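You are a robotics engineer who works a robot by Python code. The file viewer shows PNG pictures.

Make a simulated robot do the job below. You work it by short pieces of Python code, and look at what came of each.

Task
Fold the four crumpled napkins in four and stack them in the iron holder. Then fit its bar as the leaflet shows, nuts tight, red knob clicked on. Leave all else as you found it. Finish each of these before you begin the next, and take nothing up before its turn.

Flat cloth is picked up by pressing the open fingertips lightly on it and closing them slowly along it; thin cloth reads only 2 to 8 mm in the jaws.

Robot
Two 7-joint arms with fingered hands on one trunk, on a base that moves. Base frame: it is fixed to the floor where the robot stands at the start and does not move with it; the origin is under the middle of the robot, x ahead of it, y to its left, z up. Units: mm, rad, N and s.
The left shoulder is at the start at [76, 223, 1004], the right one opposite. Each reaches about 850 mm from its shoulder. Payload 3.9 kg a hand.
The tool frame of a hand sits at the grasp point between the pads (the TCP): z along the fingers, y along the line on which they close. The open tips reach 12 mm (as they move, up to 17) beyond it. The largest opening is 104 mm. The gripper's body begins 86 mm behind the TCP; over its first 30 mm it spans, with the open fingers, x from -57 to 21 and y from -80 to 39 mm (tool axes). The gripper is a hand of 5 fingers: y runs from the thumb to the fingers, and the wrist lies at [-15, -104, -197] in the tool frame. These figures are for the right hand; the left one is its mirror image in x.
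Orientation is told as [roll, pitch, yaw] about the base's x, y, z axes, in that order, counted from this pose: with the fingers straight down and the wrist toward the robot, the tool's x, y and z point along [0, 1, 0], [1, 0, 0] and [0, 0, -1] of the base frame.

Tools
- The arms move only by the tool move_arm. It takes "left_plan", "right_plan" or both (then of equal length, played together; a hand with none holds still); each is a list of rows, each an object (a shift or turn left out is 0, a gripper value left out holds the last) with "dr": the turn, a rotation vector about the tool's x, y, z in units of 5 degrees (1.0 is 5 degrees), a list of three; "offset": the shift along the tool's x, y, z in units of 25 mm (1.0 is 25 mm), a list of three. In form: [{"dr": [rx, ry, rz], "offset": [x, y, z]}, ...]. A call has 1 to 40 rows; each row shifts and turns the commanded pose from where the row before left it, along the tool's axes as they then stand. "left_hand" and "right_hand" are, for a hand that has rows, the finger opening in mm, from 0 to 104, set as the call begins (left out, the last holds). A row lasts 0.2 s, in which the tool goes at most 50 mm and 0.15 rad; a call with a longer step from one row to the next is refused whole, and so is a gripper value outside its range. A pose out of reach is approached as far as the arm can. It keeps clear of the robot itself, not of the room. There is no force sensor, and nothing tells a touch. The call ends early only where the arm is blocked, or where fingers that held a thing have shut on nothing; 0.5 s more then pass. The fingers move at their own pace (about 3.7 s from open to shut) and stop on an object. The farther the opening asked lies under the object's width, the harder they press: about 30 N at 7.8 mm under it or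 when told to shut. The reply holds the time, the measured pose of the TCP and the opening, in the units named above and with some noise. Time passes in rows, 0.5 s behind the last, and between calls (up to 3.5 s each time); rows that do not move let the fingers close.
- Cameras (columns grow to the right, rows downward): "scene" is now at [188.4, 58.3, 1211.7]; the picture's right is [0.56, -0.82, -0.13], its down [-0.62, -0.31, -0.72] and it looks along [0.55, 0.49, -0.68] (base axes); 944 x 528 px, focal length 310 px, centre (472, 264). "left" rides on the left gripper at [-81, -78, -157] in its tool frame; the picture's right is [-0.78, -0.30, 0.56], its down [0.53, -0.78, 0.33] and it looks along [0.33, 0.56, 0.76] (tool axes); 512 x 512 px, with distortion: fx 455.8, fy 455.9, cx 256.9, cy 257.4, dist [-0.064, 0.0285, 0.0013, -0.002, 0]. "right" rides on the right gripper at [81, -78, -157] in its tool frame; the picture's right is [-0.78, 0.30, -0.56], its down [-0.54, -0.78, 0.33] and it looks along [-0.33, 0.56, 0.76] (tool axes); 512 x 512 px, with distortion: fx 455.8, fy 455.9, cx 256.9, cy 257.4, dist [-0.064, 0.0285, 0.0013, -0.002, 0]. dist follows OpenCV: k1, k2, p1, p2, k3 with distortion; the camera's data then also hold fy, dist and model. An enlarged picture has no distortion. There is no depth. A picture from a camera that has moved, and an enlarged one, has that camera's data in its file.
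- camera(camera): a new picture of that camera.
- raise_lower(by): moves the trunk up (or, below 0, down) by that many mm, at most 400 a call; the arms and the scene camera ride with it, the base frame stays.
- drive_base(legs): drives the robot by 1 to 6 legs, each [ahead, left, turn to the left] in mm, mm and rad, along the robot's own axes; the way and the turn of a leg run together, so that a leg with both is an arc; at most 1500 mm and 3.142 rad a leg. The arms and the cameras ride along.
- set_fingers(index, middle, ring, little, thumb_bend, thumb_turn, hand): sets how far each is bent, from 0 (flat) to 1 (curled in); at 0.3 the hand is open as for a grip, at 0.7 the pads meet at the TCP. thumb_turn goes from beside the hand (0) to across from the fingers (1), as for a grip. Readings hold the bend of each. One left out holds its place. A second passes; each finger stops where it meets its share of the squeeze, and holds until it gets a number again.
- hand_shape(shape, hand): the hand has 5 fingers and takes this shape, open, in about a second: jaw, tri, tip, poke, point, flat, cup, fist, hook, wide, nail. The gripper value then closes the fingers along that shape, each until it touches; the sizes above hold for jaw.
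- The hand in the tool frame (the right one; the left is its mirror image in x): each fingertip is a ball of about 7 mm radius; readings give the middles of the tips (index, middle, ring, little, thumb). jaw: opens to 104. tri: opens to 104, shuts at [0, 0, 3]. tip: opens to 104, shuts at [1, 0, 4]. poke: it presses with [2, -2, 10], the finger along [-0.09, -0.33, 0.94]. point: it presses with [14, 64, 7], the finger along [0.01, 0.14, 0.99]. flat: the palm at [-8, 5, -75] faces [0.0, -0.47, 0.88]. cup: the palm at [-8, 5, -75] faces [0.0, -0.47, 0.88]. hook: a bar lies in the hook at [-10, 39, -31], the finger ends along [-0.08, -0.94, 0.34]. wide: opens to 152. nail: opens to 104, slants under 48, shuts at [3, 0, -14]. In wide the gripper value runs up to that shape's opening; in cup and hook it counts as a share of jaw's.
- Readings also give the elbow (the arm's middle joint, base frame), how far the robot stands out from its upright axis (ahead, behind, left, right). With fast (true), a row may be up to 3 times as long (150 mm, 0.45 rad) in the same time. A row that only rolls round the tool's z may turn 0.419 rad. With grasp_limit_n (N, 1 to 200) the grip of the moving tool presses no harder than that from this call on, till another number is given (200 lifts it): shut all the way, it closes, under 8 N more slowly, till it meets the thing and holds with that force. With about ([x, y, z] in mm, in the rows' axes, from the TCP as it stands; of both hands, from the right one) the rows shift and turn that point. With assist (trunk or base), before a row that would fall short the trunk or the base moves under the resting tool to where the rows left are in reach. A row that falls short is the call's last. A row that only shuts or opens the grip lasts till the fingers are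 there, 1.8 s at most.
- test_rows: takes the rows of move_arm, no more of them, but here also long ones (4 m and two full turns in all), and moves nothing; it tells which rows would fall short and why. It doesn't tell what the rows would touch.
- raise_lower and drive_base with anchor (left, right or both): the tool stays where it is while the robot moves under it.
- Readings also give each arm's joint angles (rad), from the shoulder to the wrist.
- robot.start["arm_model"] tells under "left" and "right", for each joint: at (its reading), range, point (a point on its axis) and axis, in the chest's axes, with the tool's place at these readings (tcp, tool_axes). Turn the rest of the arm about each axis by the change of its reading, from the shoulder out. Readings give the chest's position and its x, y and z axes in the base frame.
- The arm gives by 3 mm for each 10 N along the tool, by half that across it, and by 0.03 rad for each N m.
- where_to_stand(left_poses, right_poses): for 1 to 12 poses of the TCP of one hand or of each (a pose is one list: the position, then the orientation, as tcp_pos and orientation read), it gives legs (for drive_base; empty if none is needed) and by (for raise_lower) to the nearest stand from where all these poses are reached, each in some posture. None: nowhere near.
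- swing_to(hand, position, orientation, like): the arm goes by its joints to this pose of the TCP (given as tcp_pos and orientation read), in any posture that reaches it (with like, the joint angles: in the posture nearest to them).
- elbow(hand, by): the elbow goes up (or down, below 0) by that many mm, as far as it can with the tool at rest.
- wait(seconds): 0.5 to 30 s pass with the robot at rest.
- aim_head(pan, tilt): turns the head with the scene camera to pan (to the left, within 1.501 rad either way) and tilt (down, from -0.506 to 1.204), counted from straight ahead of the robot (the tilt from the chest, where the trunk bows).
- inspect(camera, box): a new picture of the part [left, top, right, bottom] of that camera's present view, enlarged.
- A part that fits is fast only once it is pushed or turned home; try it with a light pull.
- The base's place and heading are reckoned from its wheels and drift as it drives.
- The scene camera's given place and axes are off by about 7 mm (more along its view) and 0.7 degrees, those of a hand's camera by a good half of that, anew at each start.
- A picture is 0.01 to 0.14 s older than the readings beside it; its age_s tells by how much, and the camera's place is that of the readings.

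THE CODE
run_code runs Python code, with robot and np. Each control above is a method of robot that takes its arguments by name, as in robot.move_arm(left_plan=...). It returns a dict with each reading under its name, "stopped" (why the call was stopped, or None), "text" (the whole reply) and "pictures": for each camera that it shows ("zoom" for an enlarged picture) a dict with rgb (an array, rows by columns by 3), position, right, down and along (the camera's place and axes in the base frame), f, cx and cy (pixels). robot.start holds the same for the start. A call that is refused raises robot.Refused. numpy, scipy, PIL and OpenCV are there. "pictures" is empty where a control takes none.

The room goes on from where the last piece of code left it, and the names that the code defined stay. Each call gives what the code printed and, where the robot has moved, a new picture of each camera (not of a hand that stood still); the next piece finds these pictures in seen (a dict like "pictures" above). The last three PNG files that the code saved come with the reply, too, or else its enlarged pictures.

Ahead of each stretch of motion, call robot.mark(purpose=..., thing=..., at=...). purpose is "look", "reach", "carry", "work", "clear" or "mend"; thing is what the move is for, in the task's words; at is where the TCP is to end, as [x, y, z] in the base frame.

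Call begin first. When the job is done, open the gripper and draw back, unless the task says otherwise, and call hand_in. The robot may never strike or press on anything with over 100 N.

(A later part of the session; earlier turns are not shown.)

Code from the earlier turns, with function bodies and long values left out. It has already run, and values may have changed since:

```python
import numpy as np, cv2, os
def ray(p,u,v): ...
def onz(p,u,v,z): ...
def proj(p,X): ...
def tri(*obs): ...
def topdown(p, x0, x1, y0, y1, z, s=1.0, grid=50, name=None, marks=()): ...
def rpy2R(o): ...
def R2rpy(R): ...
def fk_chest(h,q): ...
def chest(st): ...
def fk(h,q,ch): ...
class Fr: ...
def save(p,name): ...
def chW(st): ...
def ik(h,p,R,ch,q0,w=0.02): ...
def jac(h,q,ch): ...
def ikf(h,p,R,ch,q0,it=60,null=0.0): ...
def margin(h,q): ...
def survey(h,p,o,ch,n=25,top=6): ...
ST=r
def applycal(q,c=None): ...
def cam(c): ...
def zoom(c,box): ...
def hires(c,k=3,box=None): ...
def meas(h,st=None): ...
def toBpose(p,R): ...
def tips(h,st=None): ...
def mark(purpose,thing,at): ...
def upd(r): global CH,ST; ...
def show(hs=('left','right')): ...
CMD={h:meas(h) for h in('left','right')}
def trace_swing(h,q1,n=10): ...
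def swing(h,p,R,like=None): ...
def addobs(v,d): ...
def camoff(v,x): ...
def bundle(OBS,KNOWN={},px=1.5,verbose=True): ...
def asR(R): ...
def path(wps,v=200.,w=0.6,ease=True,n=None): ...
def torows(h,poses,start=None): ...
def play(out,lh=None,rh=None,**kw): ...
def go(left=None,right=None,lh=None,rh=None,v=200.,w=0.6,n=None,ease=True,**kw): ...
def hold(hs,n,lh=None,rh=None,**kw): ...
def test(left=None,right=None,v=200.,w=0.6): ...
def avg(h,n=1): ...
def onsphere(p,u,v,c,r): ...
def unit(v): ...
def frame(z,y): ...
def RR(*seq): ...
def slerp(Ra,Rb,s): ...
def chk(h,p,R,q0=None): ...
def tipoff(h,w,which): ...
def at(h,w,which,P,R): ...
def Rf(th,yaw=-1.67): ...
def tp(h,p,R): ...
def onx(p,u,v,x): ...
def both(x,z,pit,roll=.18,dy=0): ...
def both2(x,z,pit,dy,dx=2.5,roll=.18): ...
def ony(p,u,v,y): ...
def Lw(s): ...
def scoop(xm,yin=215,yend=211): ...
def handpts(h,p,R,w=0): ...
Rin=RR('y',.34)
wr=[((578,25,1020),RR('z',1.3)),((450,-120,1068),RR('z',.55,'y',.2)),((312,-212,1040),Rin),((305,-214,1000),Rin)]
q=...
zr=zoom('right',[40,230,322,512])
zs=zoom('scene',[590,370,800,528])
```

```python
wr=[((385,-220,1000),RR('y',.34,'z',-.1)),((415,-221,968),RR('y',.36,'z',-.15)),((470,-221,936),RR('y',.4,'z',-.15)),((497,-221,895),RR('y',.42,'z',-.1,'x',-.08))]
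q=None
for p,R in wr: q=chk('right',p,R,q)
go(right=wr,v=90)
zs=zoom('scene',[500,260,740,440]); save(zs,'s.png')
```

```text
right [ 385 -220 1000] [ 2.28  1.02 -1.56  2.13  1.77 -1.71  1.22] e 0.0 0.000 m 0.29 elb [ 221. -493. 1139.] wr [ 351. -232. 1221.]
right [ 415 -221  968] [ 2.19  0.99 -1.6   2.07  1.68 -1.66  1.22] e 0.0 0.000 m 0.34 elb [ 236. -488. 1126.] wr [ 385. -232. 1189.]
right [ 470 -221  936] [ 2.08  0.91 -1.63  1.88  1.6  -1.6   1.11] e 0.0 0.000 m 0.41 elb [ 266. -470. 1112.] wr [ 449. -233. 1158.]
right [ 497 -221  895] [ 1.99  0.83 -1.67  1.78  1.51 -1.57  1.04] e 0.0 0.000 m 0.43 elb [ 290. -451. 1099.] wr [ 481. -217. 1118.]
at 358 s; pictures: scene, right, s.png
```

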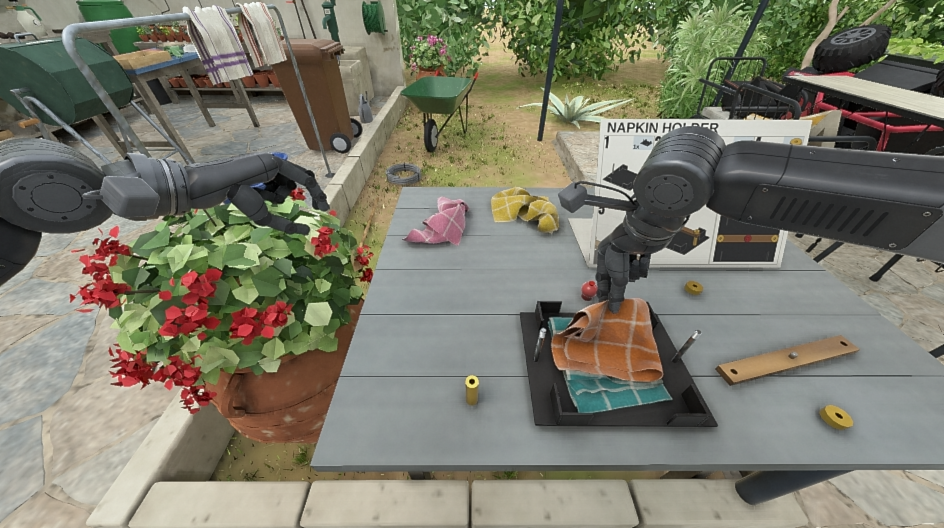

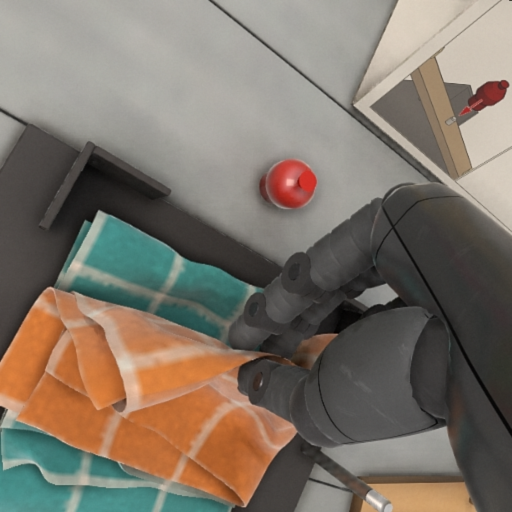

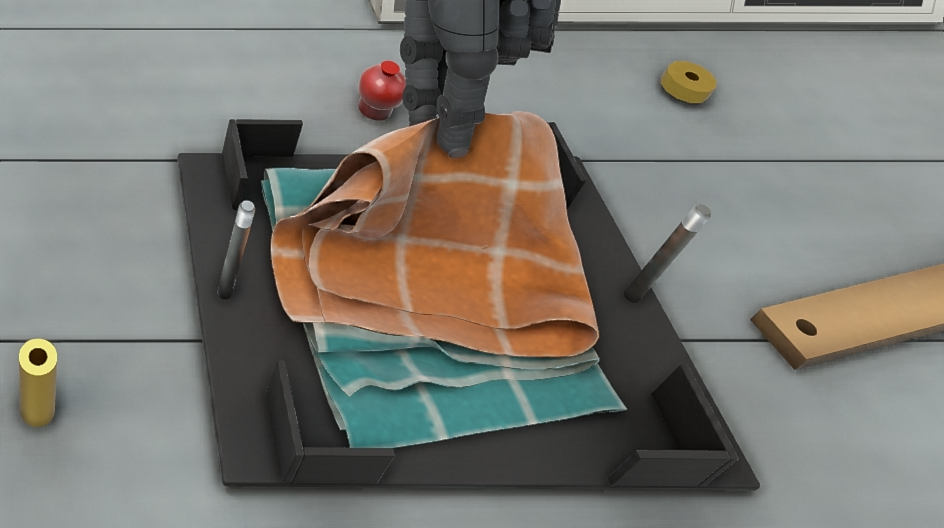

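```python
zs=zoom('scene',[540,285,690,400]); save(zs,'s.png')
zr=zoom('right',[0,230,282,512]); save(zr,'r.png')
```

```text
at 358 s; pictures: s.png, r.png
```

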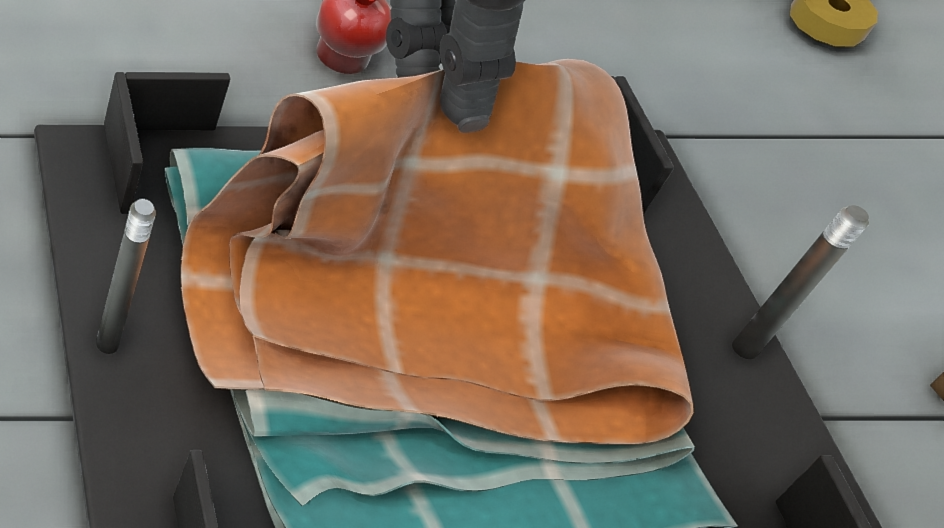

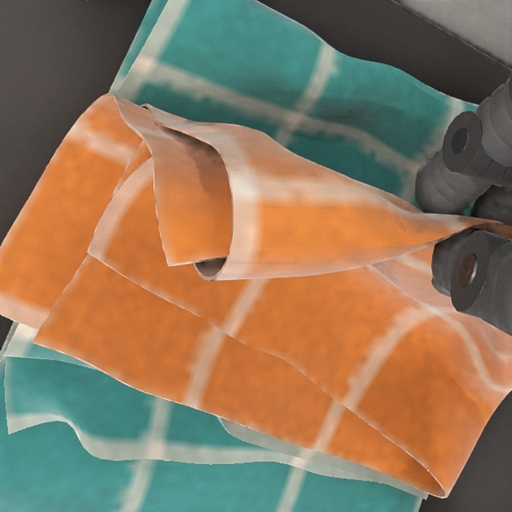

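```python
for nm,a,b in [('L2 corner',(215,386),(0,313)),('L3 corner',(263,388),(35,343)),('L4 corner',(252,335),(88,252)),('right corner',(690,420),(443,497)),('L3 s1',(410,410),(190,402)),('L4 s1',(395,372),(228,332)),('x',(385,262),(258,287)),('tip',(292,230),(215,279)),('tip2',(275,228),(168,265)),('midx',(330,130),(235,195)),('x2',(555,172),(440,305))]:
    X,e=tri((zs,*a),(zr,*b)); print(nm,X.round(1),e)
```

```text
L2 corner [ 423.8 -142.1  824.7] [3.2, 3.2]
L3 corner [ 420.5 -154.4  830.1] [1.4, 1.4]
L4 corner [ 444.3 -156.9  823.1] [0.9, 0.9]
right corner [ 410.6 -290.2  831.1] [1.9, 1.9]
L3 s1 [ 415.4 -201.3  826.1] [0.6, 0.6]
L4 s1 [ 434.4 -205.   817. ] [0.9, 0.9]
x [ 455.9 -197.3  849.9] [0.6, 0.6]
tip [ 458.8 -172.2  865.1] [8.1, 8.1]
tip2 [ 458.1 -163.2  866. ] [5.3, 5.3]
midx [ 479.4 -172.   890.5] [3.4, 3.4]
x2 [ 471.7 -244.   875.5] [8.0, 8.0]
at 358 s; pictures: none, as the robot has not moved
```

```python
mark('mend','orange napkin',(505,-221,872))
wr=[((470,-221,938),RR('y',.4,'z',-.15)),((418,-221,985),RR('y',.36,'z',-.1)),((388,-221,988),RR('y',.34,'z',-.1)),((386,-221,962),RR('y',.36,'z',-.15)),((440,-221,938),RR('y',.42,'z',-.4)),((482,-221,902),RR('y',.48,'z',-.6)),((503,-221,872),RR('y',.5,'z',-.6,'x',-.1))]
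q=None
for p,R in wr: q=chk('right',p,R,q)
go(right=wr,v=[100,100,70,60,90,90,80])
zs=zoom('scene',[520,280,720,430]); save(zs,'s.png')
```

```text
right [ 470 -221  938] [ 2.09  0.91 -1.64  1.88  1.61 -1.6   1.11] e 0.0 0.000 m 0.41 elb [ 266. -470. 1115.] wr [ 449. -233. 1160.]
right [ 418 -221  985] [ 2.22  0.98 -1.59  2.04  1.71 -1.68  1.15] e 0.0 0.000 m 0.33 elb [ 237. -486. 1134.] wr [ 388. -233. 1206.]
right [ 388 -221  988] [ 2.25  1.03 -1.56  2.15  1.74 -1.7   1.22] e 0.0 0.000 m 0.31 elb [ 223. -495. 1133.] wr [ 354. -233. 1209.]
right [ 386 -221  962] [ 2.19  1.05 -1.58  2.18  1.7  -1.67  1.28] e 0.0 0.000 m 0.33 elb [ 224. -498. 1122.] wr [ 356. -232. 1183.]
right [ 440 -221  938] [ 2.13  0.95 -1.66  1.99  1.64 -1.65  1.42] e 0.0 0.000 m 0.35 elb [ 253. -479. 1121.] wr [ 420. -229. 1161.]
right [ 482 -221  902] [ 2.03  0.88 -1.69  1.82  1.6  -1.62  1.53] e 0.0 0.000 m 0.39 elb [ 277. -463. 1105.] wr [ 472. -232. 1125.]
right [ 503 -221  872] [ 1.99  0.79 -1.74  1.73  1.53 -1.62  1.52] e 0.0 0.000 m 0.39 elb [ 299. -442. 1099.] wr [ 497. -213. 1095.]
at 363 s; pictures: scene, right, s.png
```

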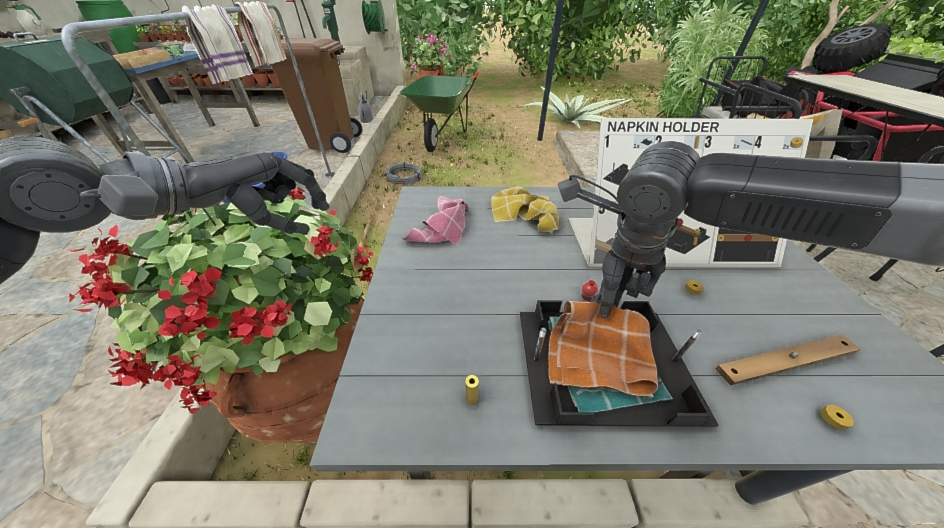

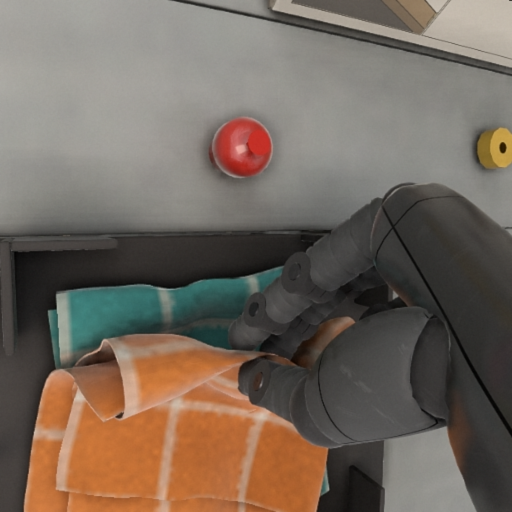

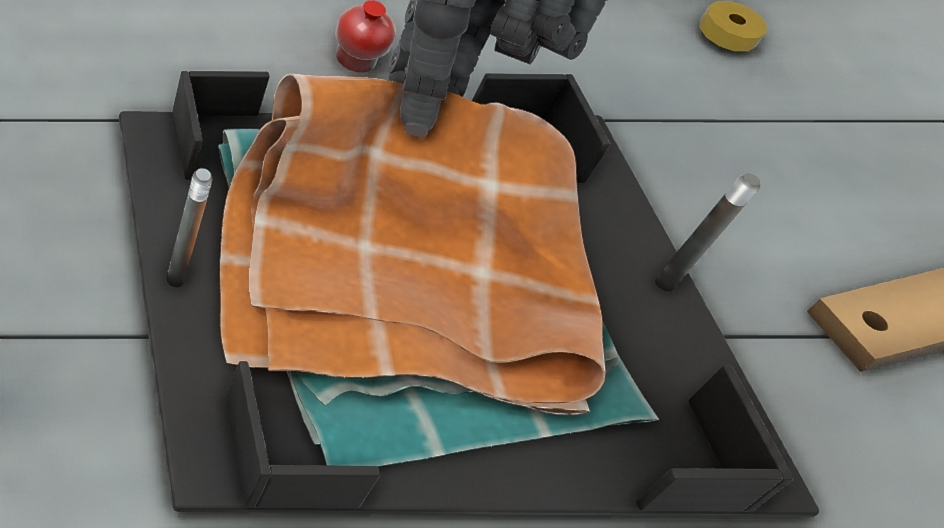

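```python
show(['right'])
zs=zoom('scene',[520,280,720,430]); save(zs,'s.png')
topdown(zs,330,580,-360,-80,825,3,25,'t.png');
zr=zoom('right',[0,230,282,512]); save(zr,'r.png')
```

```text
right p [ 504.1 -220.1  873. ] rpy [-0.089  0.442 -0.639] err [1.1 0.9 1. ] [ 0.002 -0.001  0.001] w 0.0 q [ 2.21  0.74 -2.05  1.73  1.67 -1.44  1.51] elb [ 291. -430. 1150.]
at 363 s; pictures: s.png, t.png, r.png
```

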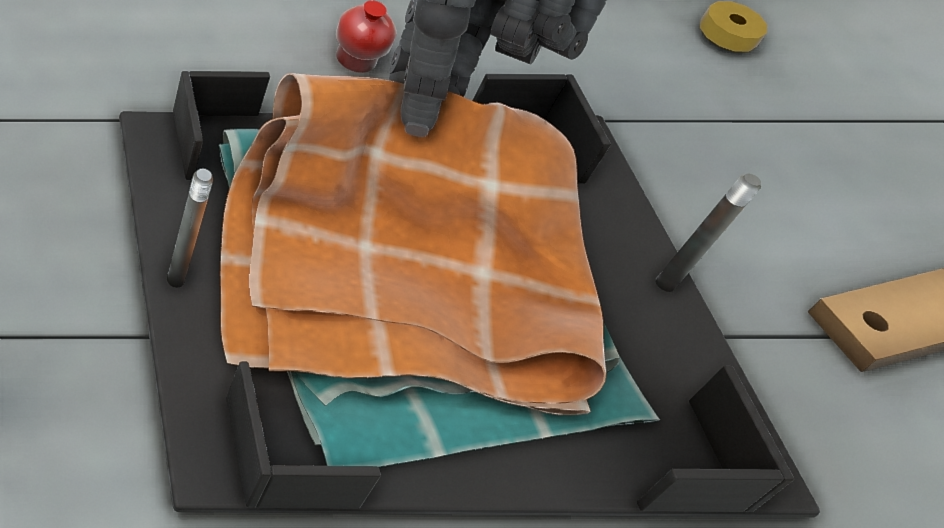

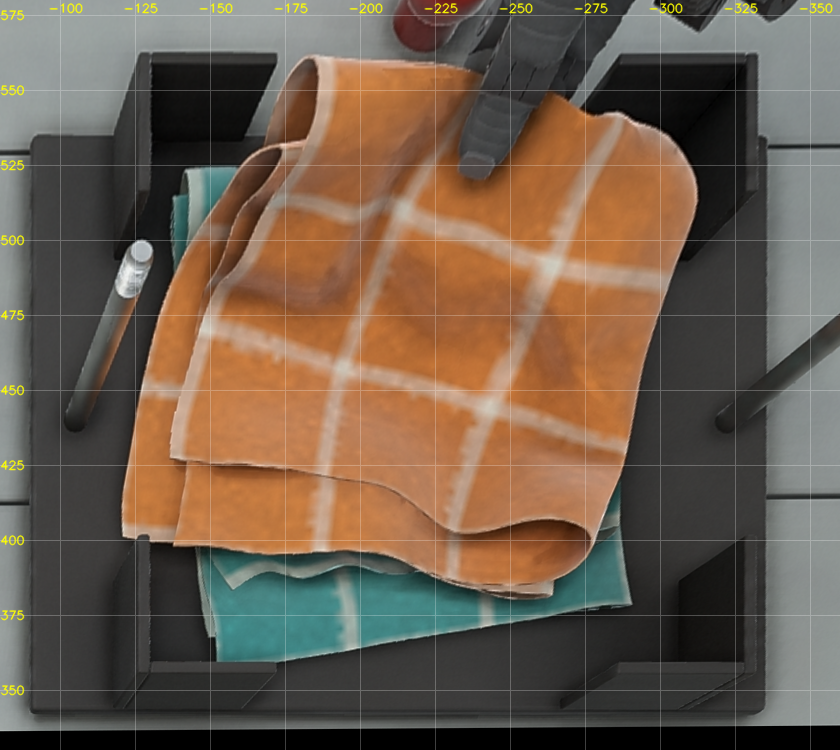

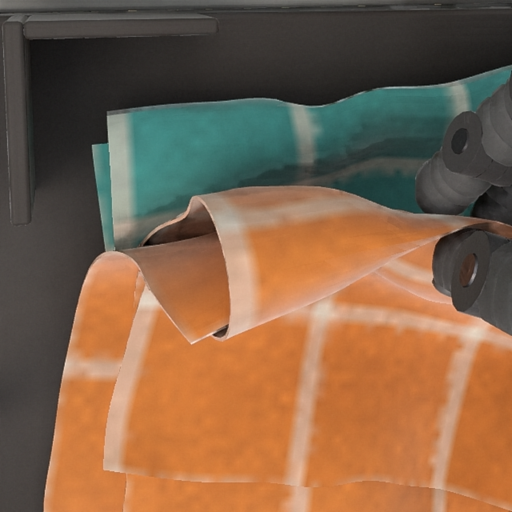

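```python
mark('carry','orange napkin',(513,-225,848))
Re=RR('y',.52,'z',-.45,'x',-.1)
go(right=[((513,-225,848),Re)],v=60)
zs=zoom('scene',[520,280,720,430]); save(zs,'s0.png')
mark('clear','orange napkin',(500,-230,1010))
hold(['right'],1,rh=22)
go(right=[((526,-230,860),Re),((528,-232,900),RR('y',.4,'z',-.3)),((470,-250,1020),RR('x',.5,'z',.3))],v=[60,120,200])
show(['right'])
zs=zoom('scene',[520,280,720,430]); save(zs,'s.png')
topdown(zs,330,580,-360,-80,825,3,25,'t.png');
```

```text
right p [ 471.6 -248.9 1020.3] rpy [ 0.501 -0.005  0.294] err [1.6 1.1 0.3] [ 0.002 -0.004 -0.006] w 22.0 q [ 2.25  1.3  -1.7   1.89  2.01 -1.09  0.47] elb [ 154. -532. 1094.]
at 369 s; pictures: scene, right, s0.png, s.png, t.png
```

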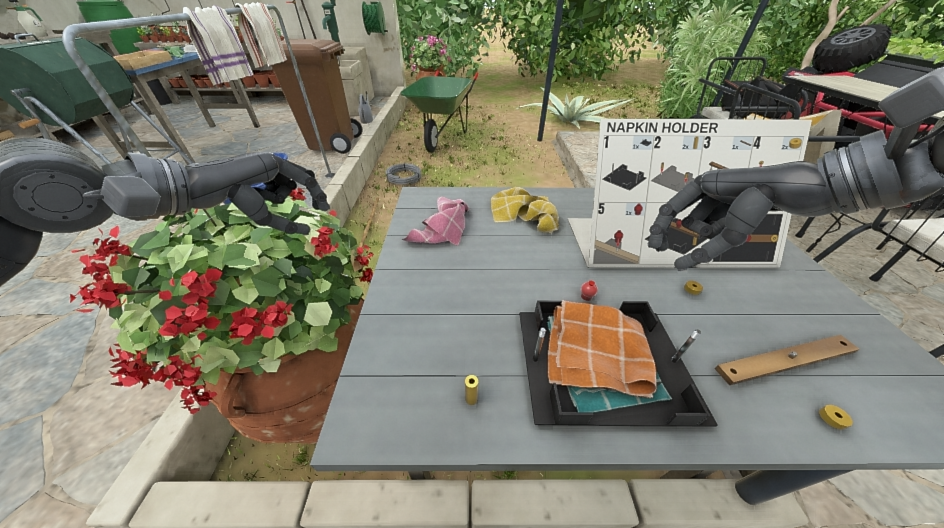

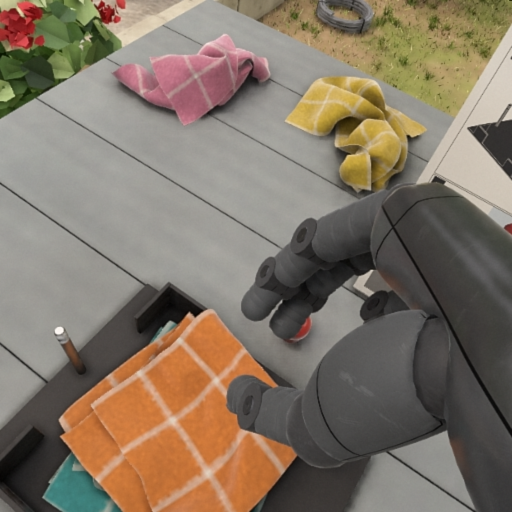

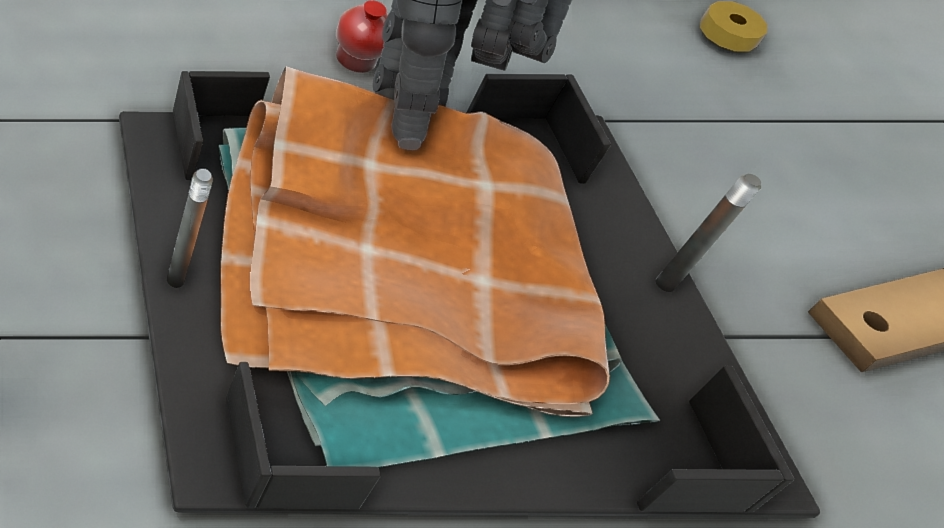

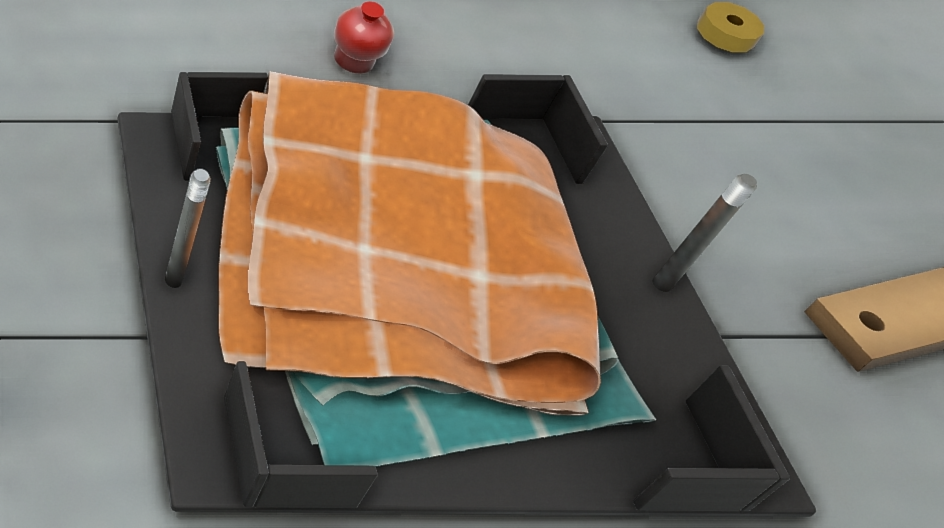

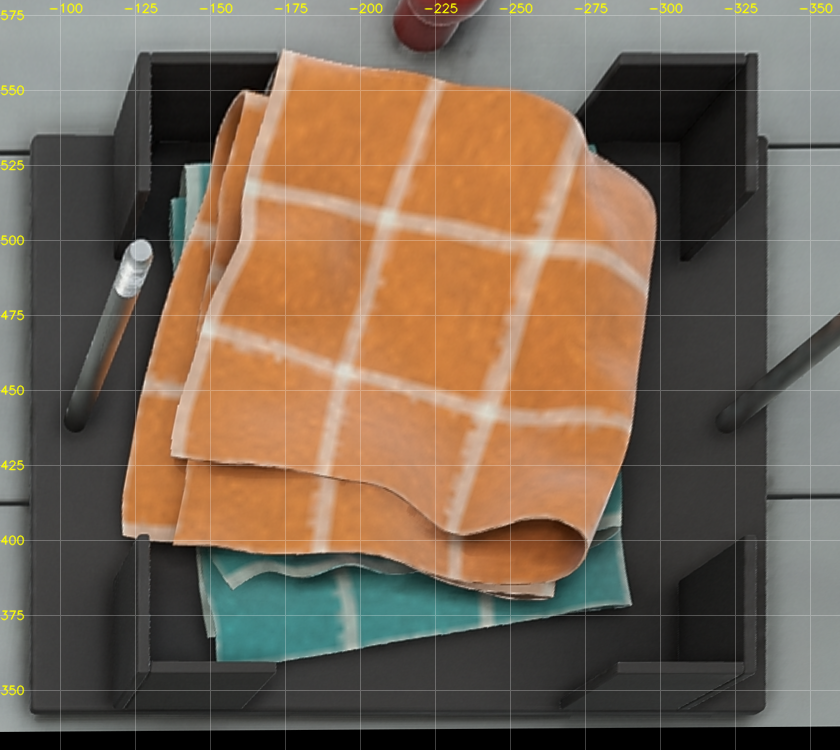

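```python
NAP='pink'
zs=zoom('scene',[395,190,485,252]); save(zs,'s.png')
zl=zoom('left',[255,210,400,355]); save(zl,'l.png')
zr=zoom('right',[105,5,280,180]); save(zr,'r.png')
```

```text
at 369 s; pictures: s.png, l.png, r.png
```

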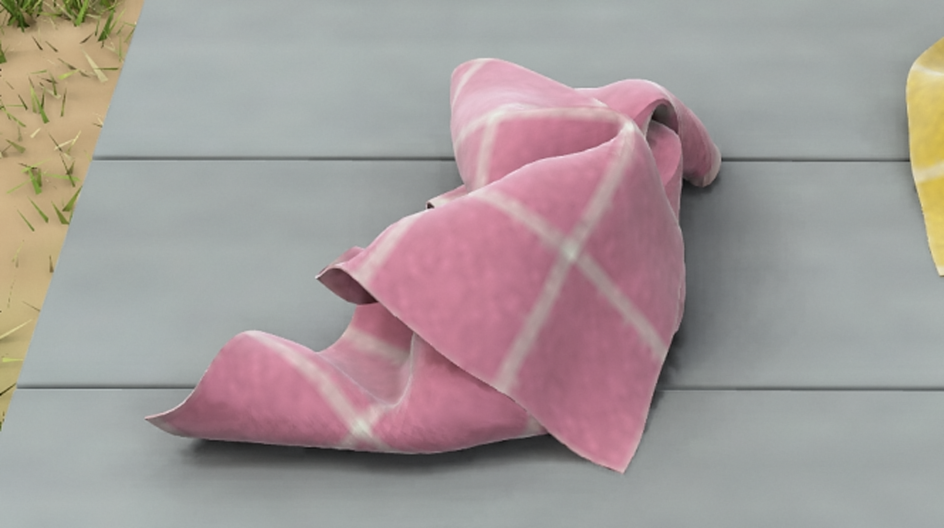

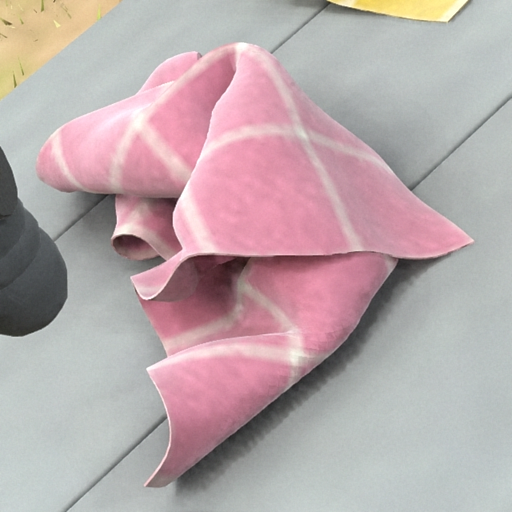

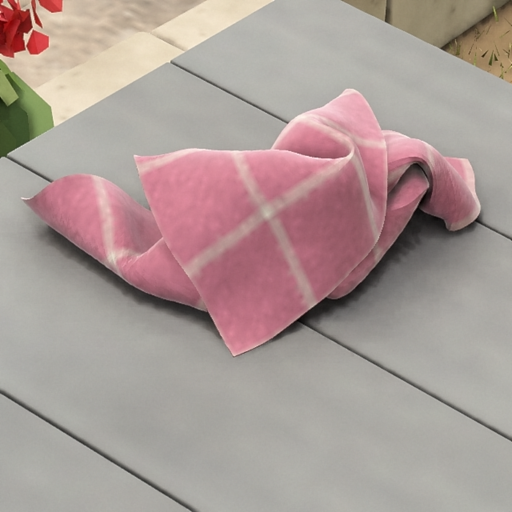

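```python
PP={}
for nm,a,b,c in [('tip',(145,418),(144,486),(21,198)),('crest',(240,333),(147,369),None),('cross',(362,430),(298,357),(115,258)),('edge1',(268,338),(172,358),(98,180)),('N',(624,472),(474,240),(235,356)),('Nx',(570,253),(300,133),(268,212)),('Nl1',(505,392),(355,250),(192,273)),('Nr1',(662,355),(380,158),(313,303)),('Nl2',(362,280),(203,252),(142,165)),('bend',(317,277),(131,277),None)]:
    ob=[(zs,*a),(zl,*b)]+([(zr,*c)] if c else [])
    X,e=tri(*ob); PP[nm]=X; print(nm,X.round(1),e)
zs1=zoom('scene',[398,220,448,250]); save(zs1,'s.png')
zl1=zoom('left',[285,295,345,355]); save(zl1,'l.png')
zr1=zoom('right',[108,55,178,125]); save(zr1,'r.png')
```

```text
tip [761.  161.4 814.6] [0.2, 0.5, 0.3]
crest [780.3 135.8 830.6] [0.8, 0.8]
cross [757.1 100.4 814.5] [0.7, 0.3, 0.4]
edge1 [778.2 128.  830.3] [0.6, 0.2, 0.9]
N [754.8  28.4 801.9] [0.5, 0.7, 0.3]
Nx [797.3  44.1 846.5] [0.8, 1.2, 0.4]
Nl1 [765.9  61.7 821.9] [1.1, 0.9, 0.2]
Nr1 [799.5  18.6 812. ] [2.3, 3.9, 1.7]
Nl2 [780.1 100.9 849.6] [1.6, 0.9, 0.7]
bend [803.4 116.4 838.8] [4.9, 4.9]
at 369 s; pictures: s.png, l.png, r.png
```

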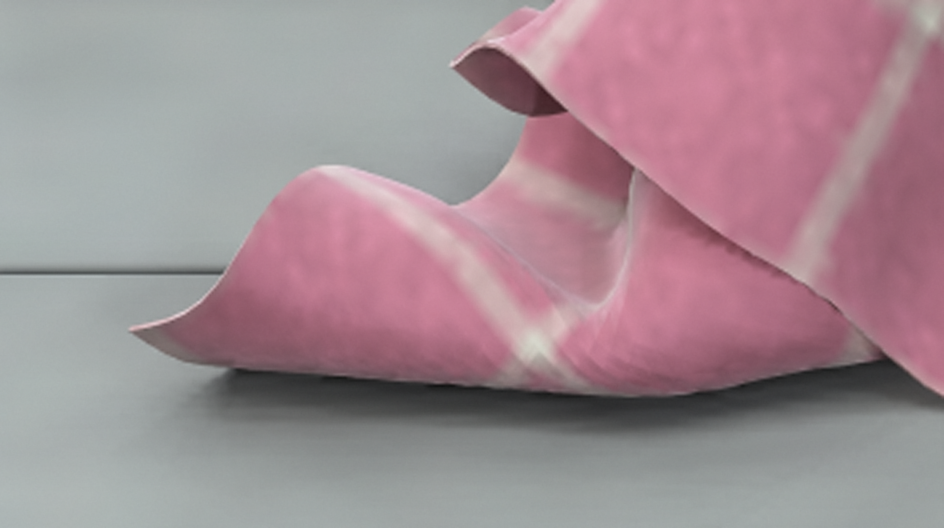

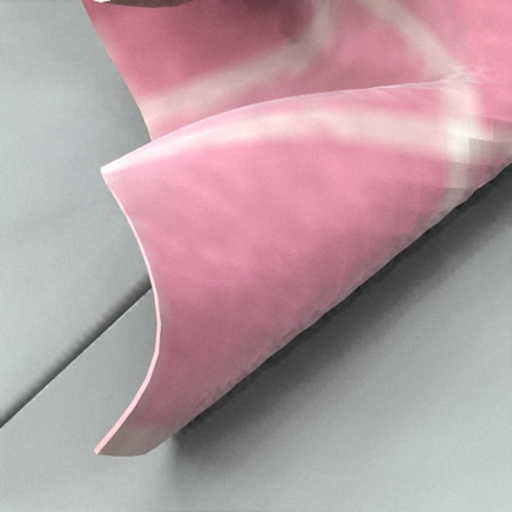

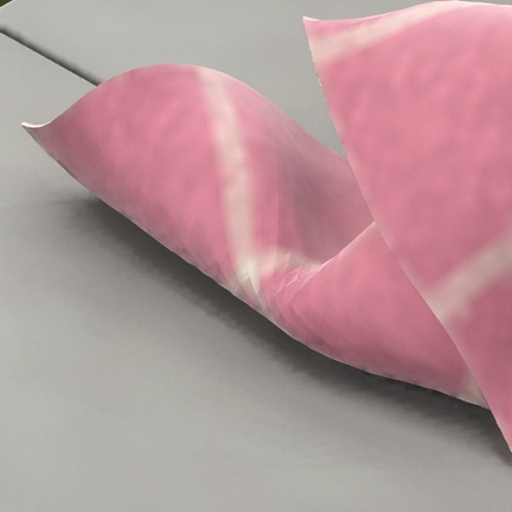

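```python
Rg=RR('x',-.5,'y',-.1)
Pm=np.array([763.,142.5,816.5])
gP=Pm-3.6*Rg[:,2]
wl=[((700,200,920),slerp(CMD['left'][1],Rg,.7)),(gP-45*Rg[:,2]+[0,8,0],Rg),(gP,Rg)]
q=None
for p,R in wl: q=chk('left',p,R,q)
test(left=wl)
mark('reach','pink napkin',gP)
go(left=wl,lh=44,v=[220,170,80])
show(['left']); print(tips('left')[[0,1,4]].round(1))
zl=zoom('left',[180,220,436,476]); save(zl,'l.png')
zr=zoom('right',[90,25,210,145]); save(zr,'r.png')
```

```text
left [700 200 920] [ 1.46  0.75 -1.01  1.32  1.36 -0.89  0.43] e 0.0 0.000 m 1.12 elb [305. 432. 984.] wr [ 573.  315. 1064.]
left [759. 174. 859.] [ 1.45  0.48 -0.99  0.92  1.29 -0.89  0.41] e 0.0 0.000 m 0.88 elb [348. 359. 970.] wr [ 638.  282. 1014.]
left [763. 144. 820.] [ 1.39  0.41 -0.97  0.88  1.22 -0.83  0.42] e 0.0 0.000 m 0.81 elb [352. 336. 949.] wr [642. 252. 974.]
9 rows: every row is in reach
left fingertips at the last pose, as now bent (base frame): [[803.0, 983.0, 822.0], [800.0, 997.0, 814.0], [762.0, 1033.0, 855.0], [758.0, 1046.0, 856.0], [761.0, 983.0, 815.0]]
left p [762.7 143.8 819.1] rpy [-0.499 -0.099 -0.002] err [ 0.  -0.4 -0.5] [ 0.001  0.001 -0.002] w 41.8 q [ 1.44  0.44 -1.11  0.9   1.31 -0.77  0.46] elb [353. 348. 962.]
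[[790.2 135.  821.2]
 [792.  149.6 813.8]
 [733.3 142.3 814.2]]
at 372 s; pictures: scene, left, l.png, r.png
```

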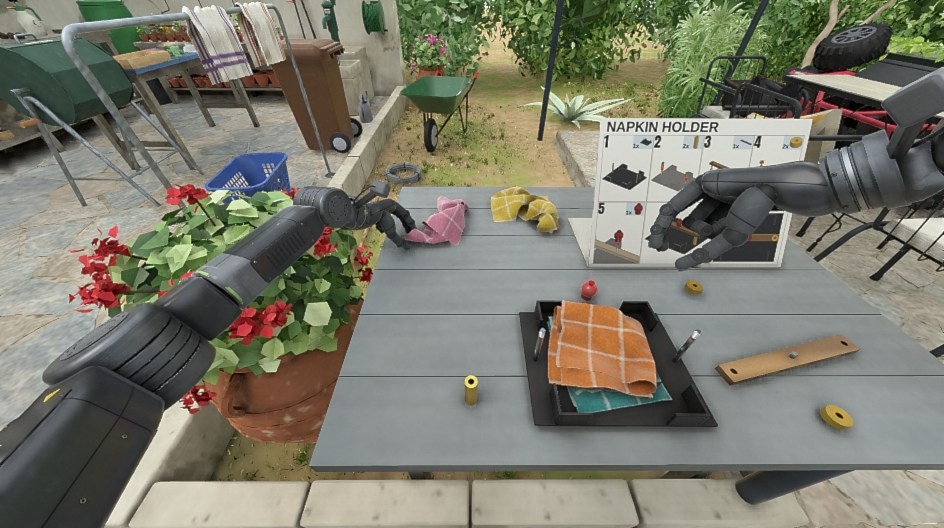

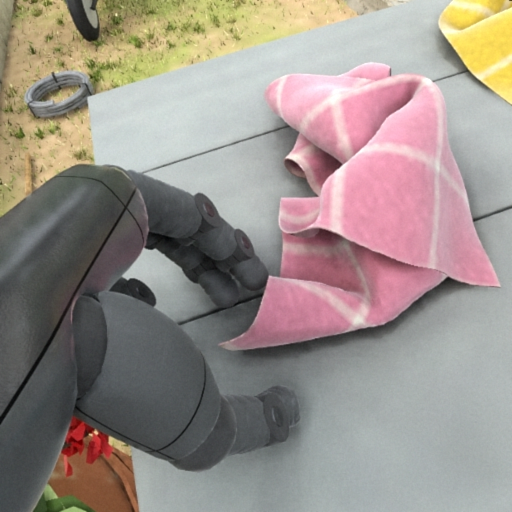

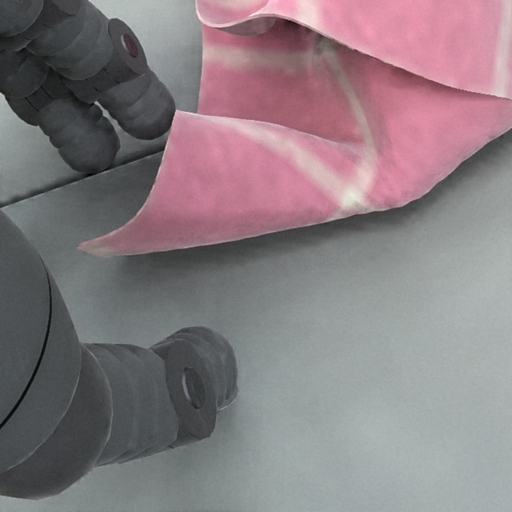

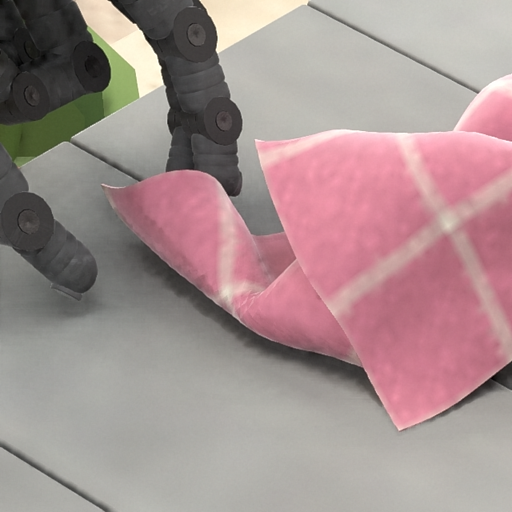

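```python
hold(['left'],1,lh=0,grasp_limit_n=12)
if ST['left_width']>6: hold(['left'],1)
print(ST['left_width'])
zl=zoom('left',[180,220,436,476]); save(zl,'l0.png')
mark('work','pink napkin',(555,60,1230))
go(left=[((745,150,880),None)],v=110)
zl=zoom('left',[180,220,436,476]); save(zl,'l.png')
zr=zoom('right',[40,0,240,200]); save(zr,'r.png')
```

```text
0.0
at 376 s; pictures: scene, left, l0.png, l.png, r.png
```

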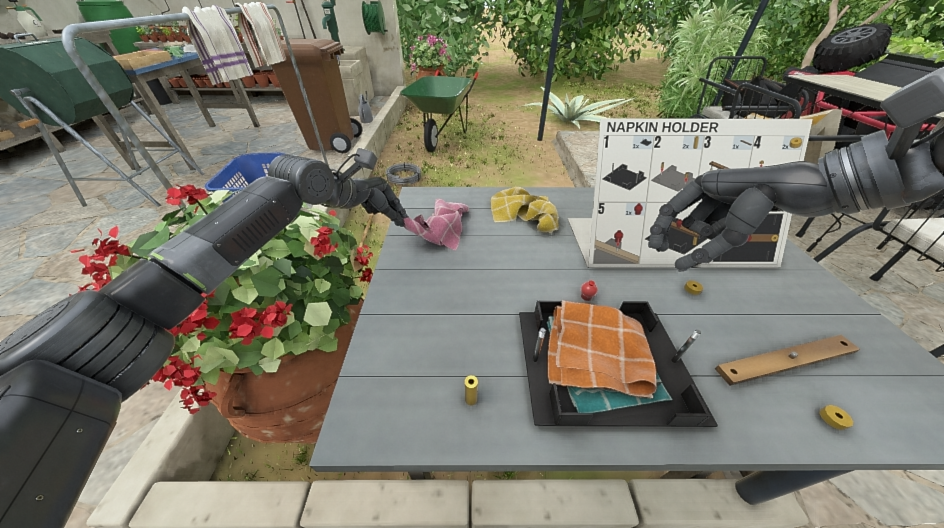

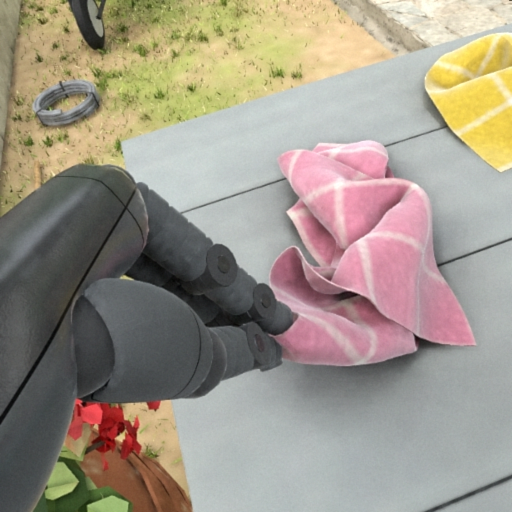

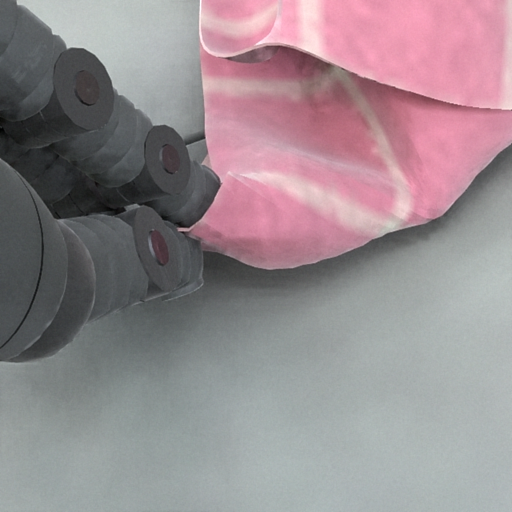

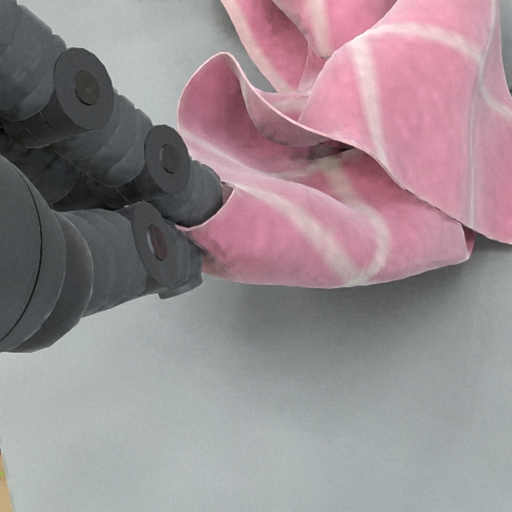

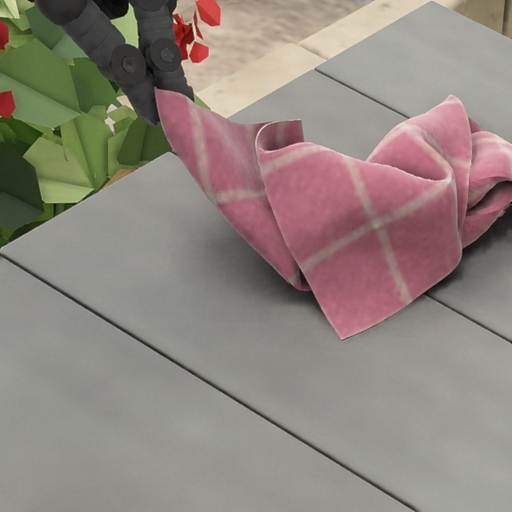

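```python
Rh=RR('x',-.6,'y',-.3)
Rv=RR('x',1.3,'z',-.15)
wl=[((650,115,1050),slerp(Rg,Rh,.6)),((560,70,1240),Rh)]
wr=[((490,-215,1025),slerp(CMD['right'][1],Rv,.5)),((520,-150,1030),Rv)]
q=None
for p,R in wr: q=chk('right',p,R,q)
test(left=wl,right=wr)
go(left=wl,right=wr,v=150,rh=40)
upd(robot.wait(seconds=1.5))
show()
zs=zoom('scene',[330,0,560,270]); save(zs,'s.png')
```

```text
right [ 490 -215 1025] [ 1.71  1.36 -1.24  1.98  1.97 -0.8   0.78] e 0.0 0.000 m 0.53 elb [ 147. -542. 1046.] wr [ 393. -387. 1131.]
right [ 520 -150 1030] [ 1.51  1.28 -1.22  2.12  1.38 -0.37  1.61] e 0.0 0.000 m 0.39 elb [ 171. -534. 1024.] wr [ 388. -326. 1068.]
12 rows: every row is in reach
left fingertips at the last pose, as now bent (base frame): [[599.0, 867.0, 1244.0], [596.0, 884.0, 1231.0], [568.0, 932.0, 1277.0], [567.0, 945.0, 1275.0], [592.0, 874.0, 1236.0]]
right fingertips at the last pose, as now bent (base frame): [[615.0, 662.0, 1038.0], [616.0, 657.0, 1021.0], [592.0, 595.0, 1021.0], [591.0, 586.0, 1013.0], [577.0, 657.0, 1030.0]]
left p [ 560.1   70.2 1240.2] rpy [-0.6   -0.297  0.   ] err [0.1 0.2 0.2] [-0.     0.003  0.   ] w 0.0 q [ 2.08  0.59 -0.98  1.58  1.34 -1.37  1.15] elb [ 321.  394. 1148.]
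right p [ 521.2 -149.  1031.1] rpy [ 1.304 -0.002 -0.147] err [1.2 1.  1.1] [ 0.004 -0.003  0.003] w 38.5 q [ 2.15  1.28 -1.94  2.12  1.36 -0.17  1.72] elb [ 165. -530. 1082.]
at 382 s; pictures: scene, right, left, s.png
```

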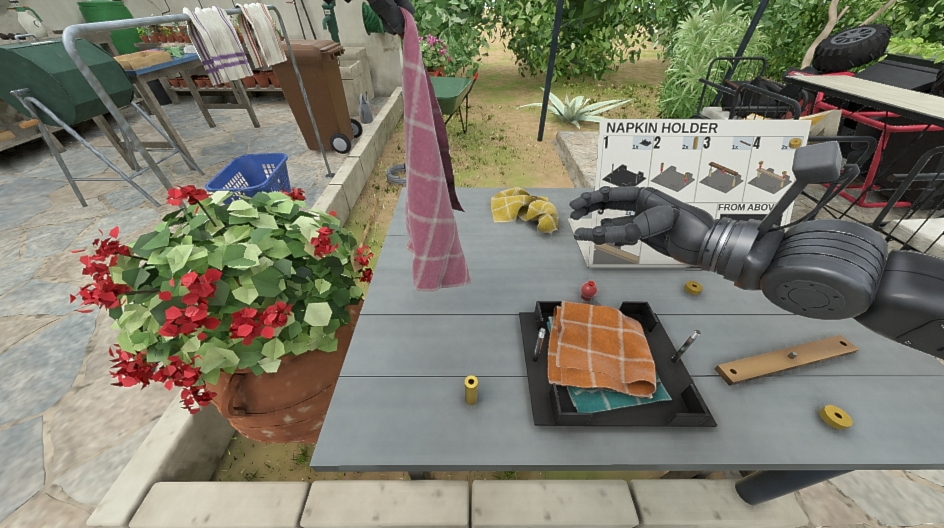

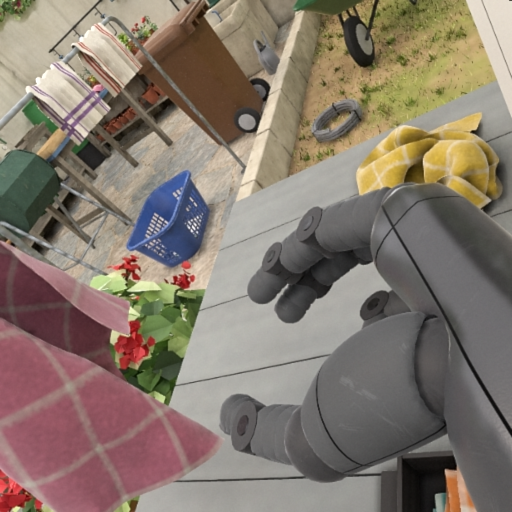

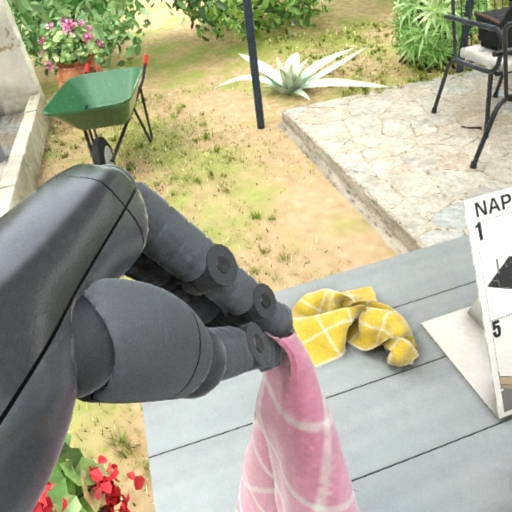

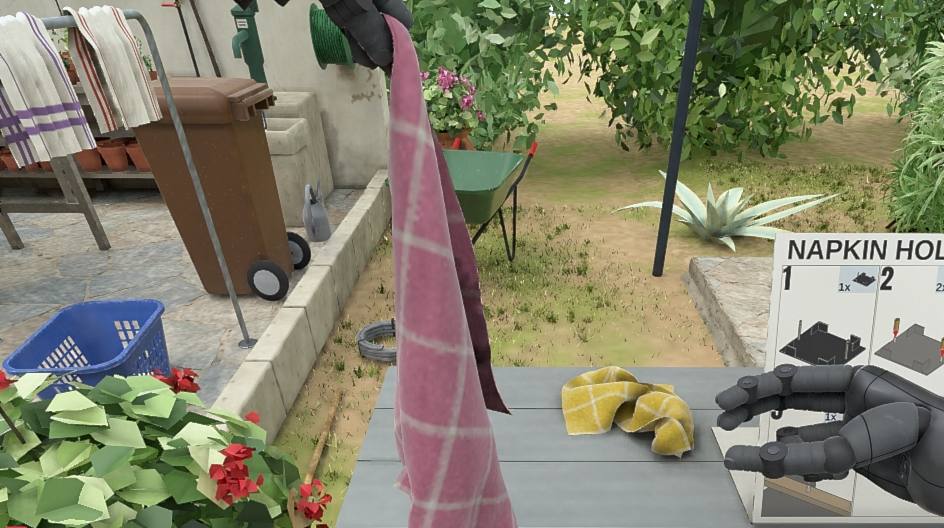

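```python
zs=zoom('scene',[390,130,520,300]); save(zs,'s.png')
zr=zoom('right',[0,230,240,470]); save(zr,'r.png')
zs1=zoom('scene',[370,0,490,100]); save(zs1,'s1.png')
```

```text
at 385 s; pictures: s.png, r.png, s1.png
```

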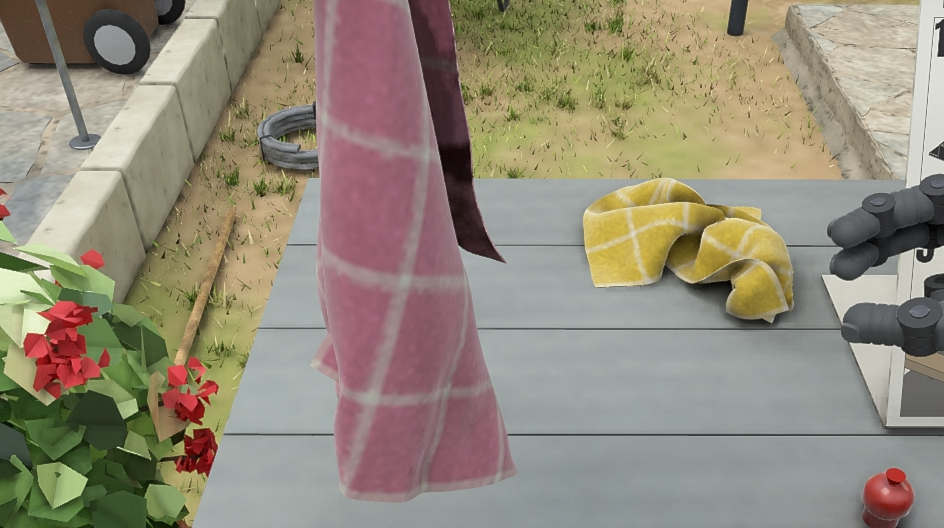

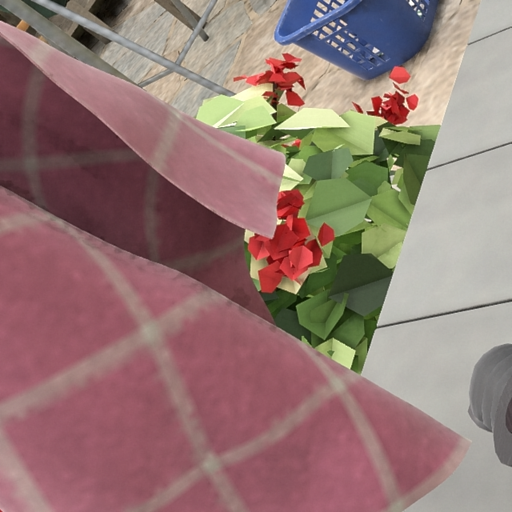

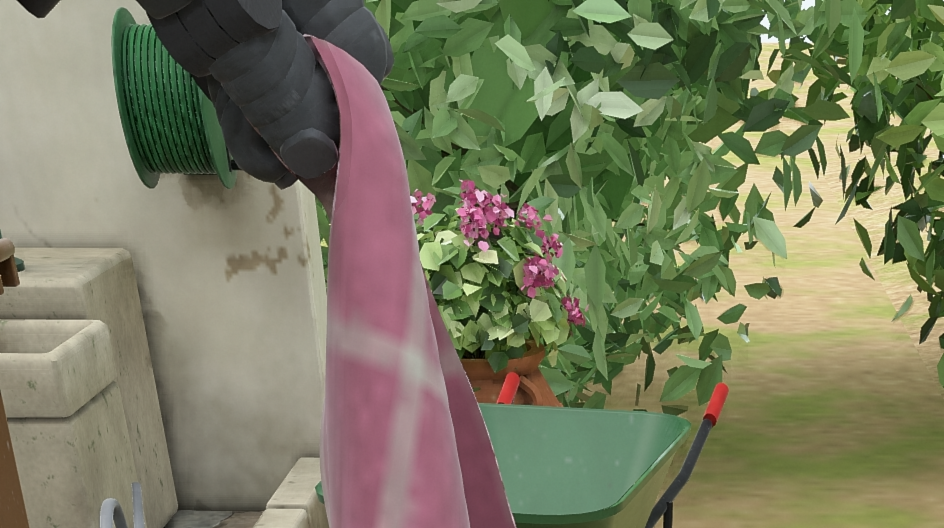

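```python
D,e=tri((zs,506,263),(zr,272,238)); print('D',D.round(1),e,np.linalg.norm(D-meas('left')[0]))
def epi(pa,ua,va,pb,pts):
    best=[]
    for (u0,v0),(u1,v1) in zip(pts[:-1],pts[1:]):
        for s in np.linspace(0,1,21):
            u,v=u0+(u1-u0)*s,v0+(v1-v0)*s; X,e=tri((pa,ua,va),(pb,u,v)); best.append((e[0],u,v,X))
    b=min(best,key=lambda t:t[0]); return b[3],round(b[0],1),(round(b[1]),round(b[2]))
edge=[(506,263),(487,232),(473,190),(468,130),(459,75),(450,0)]
for uv in [(215,210),(152,168),(90,112),(30,60)]: print(uv,epi(zr,*uv,zs,edge))
low=[(506,263),(480,257),(462,250)]
for uv in [(278,195),(283,155)]: print(uv,epi(zr,*uv,zs,low), [x.round() for x in onsphere(zr,*uv,D,25)])
print(tri((zs,516,474),(zr,470,441)), tri((zs,402,281),(zr,150,335)))
zs2=zoom('scene',[435,175,485,225]); save(zs2,'s.png')
zr2=zoom('right',[50,270,150,370]); save(zr2,'r.png')
```

```text
D [ 571.6    3.6 1006. ] [0.2, 0.2] 243.81449485819016
(215, 210) (array([ 573.41 ,   13.053, 1024.37 ]), 0.0, (486, 228))
(152, 168) (array([ 576.378,   18.789, 1048.222]), 0.2, (472, 178))
(90, 112) (array([ 581.132,   20.584, 1073.53 ]), 0.3, (467, 122))
(30, 60) (array([ 586.157,   23.851, 1096.822]), 0.2, (458, 64))
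(278, 195) (array([599.537,  26.751, 996.92 ]), 1.0, (462, 250)) [array([ 574.,  -16., 1021.]), array([ 593.,   16., 1004.])]
(283, 155) (array([612.826,  28.12 , 995.752]), 7.1, (462, 250)) [array([ 595.,   -5., 1019.]), array([ 595.,   -5., 1019.])]
(array([544.973,  -0.333, 893.077]), [3.0, 3.0]) (array([ 542.647,   49.669, 1011.192]), [3.1, 3.1])
at 385 s; pictures: s.png, r.png
```

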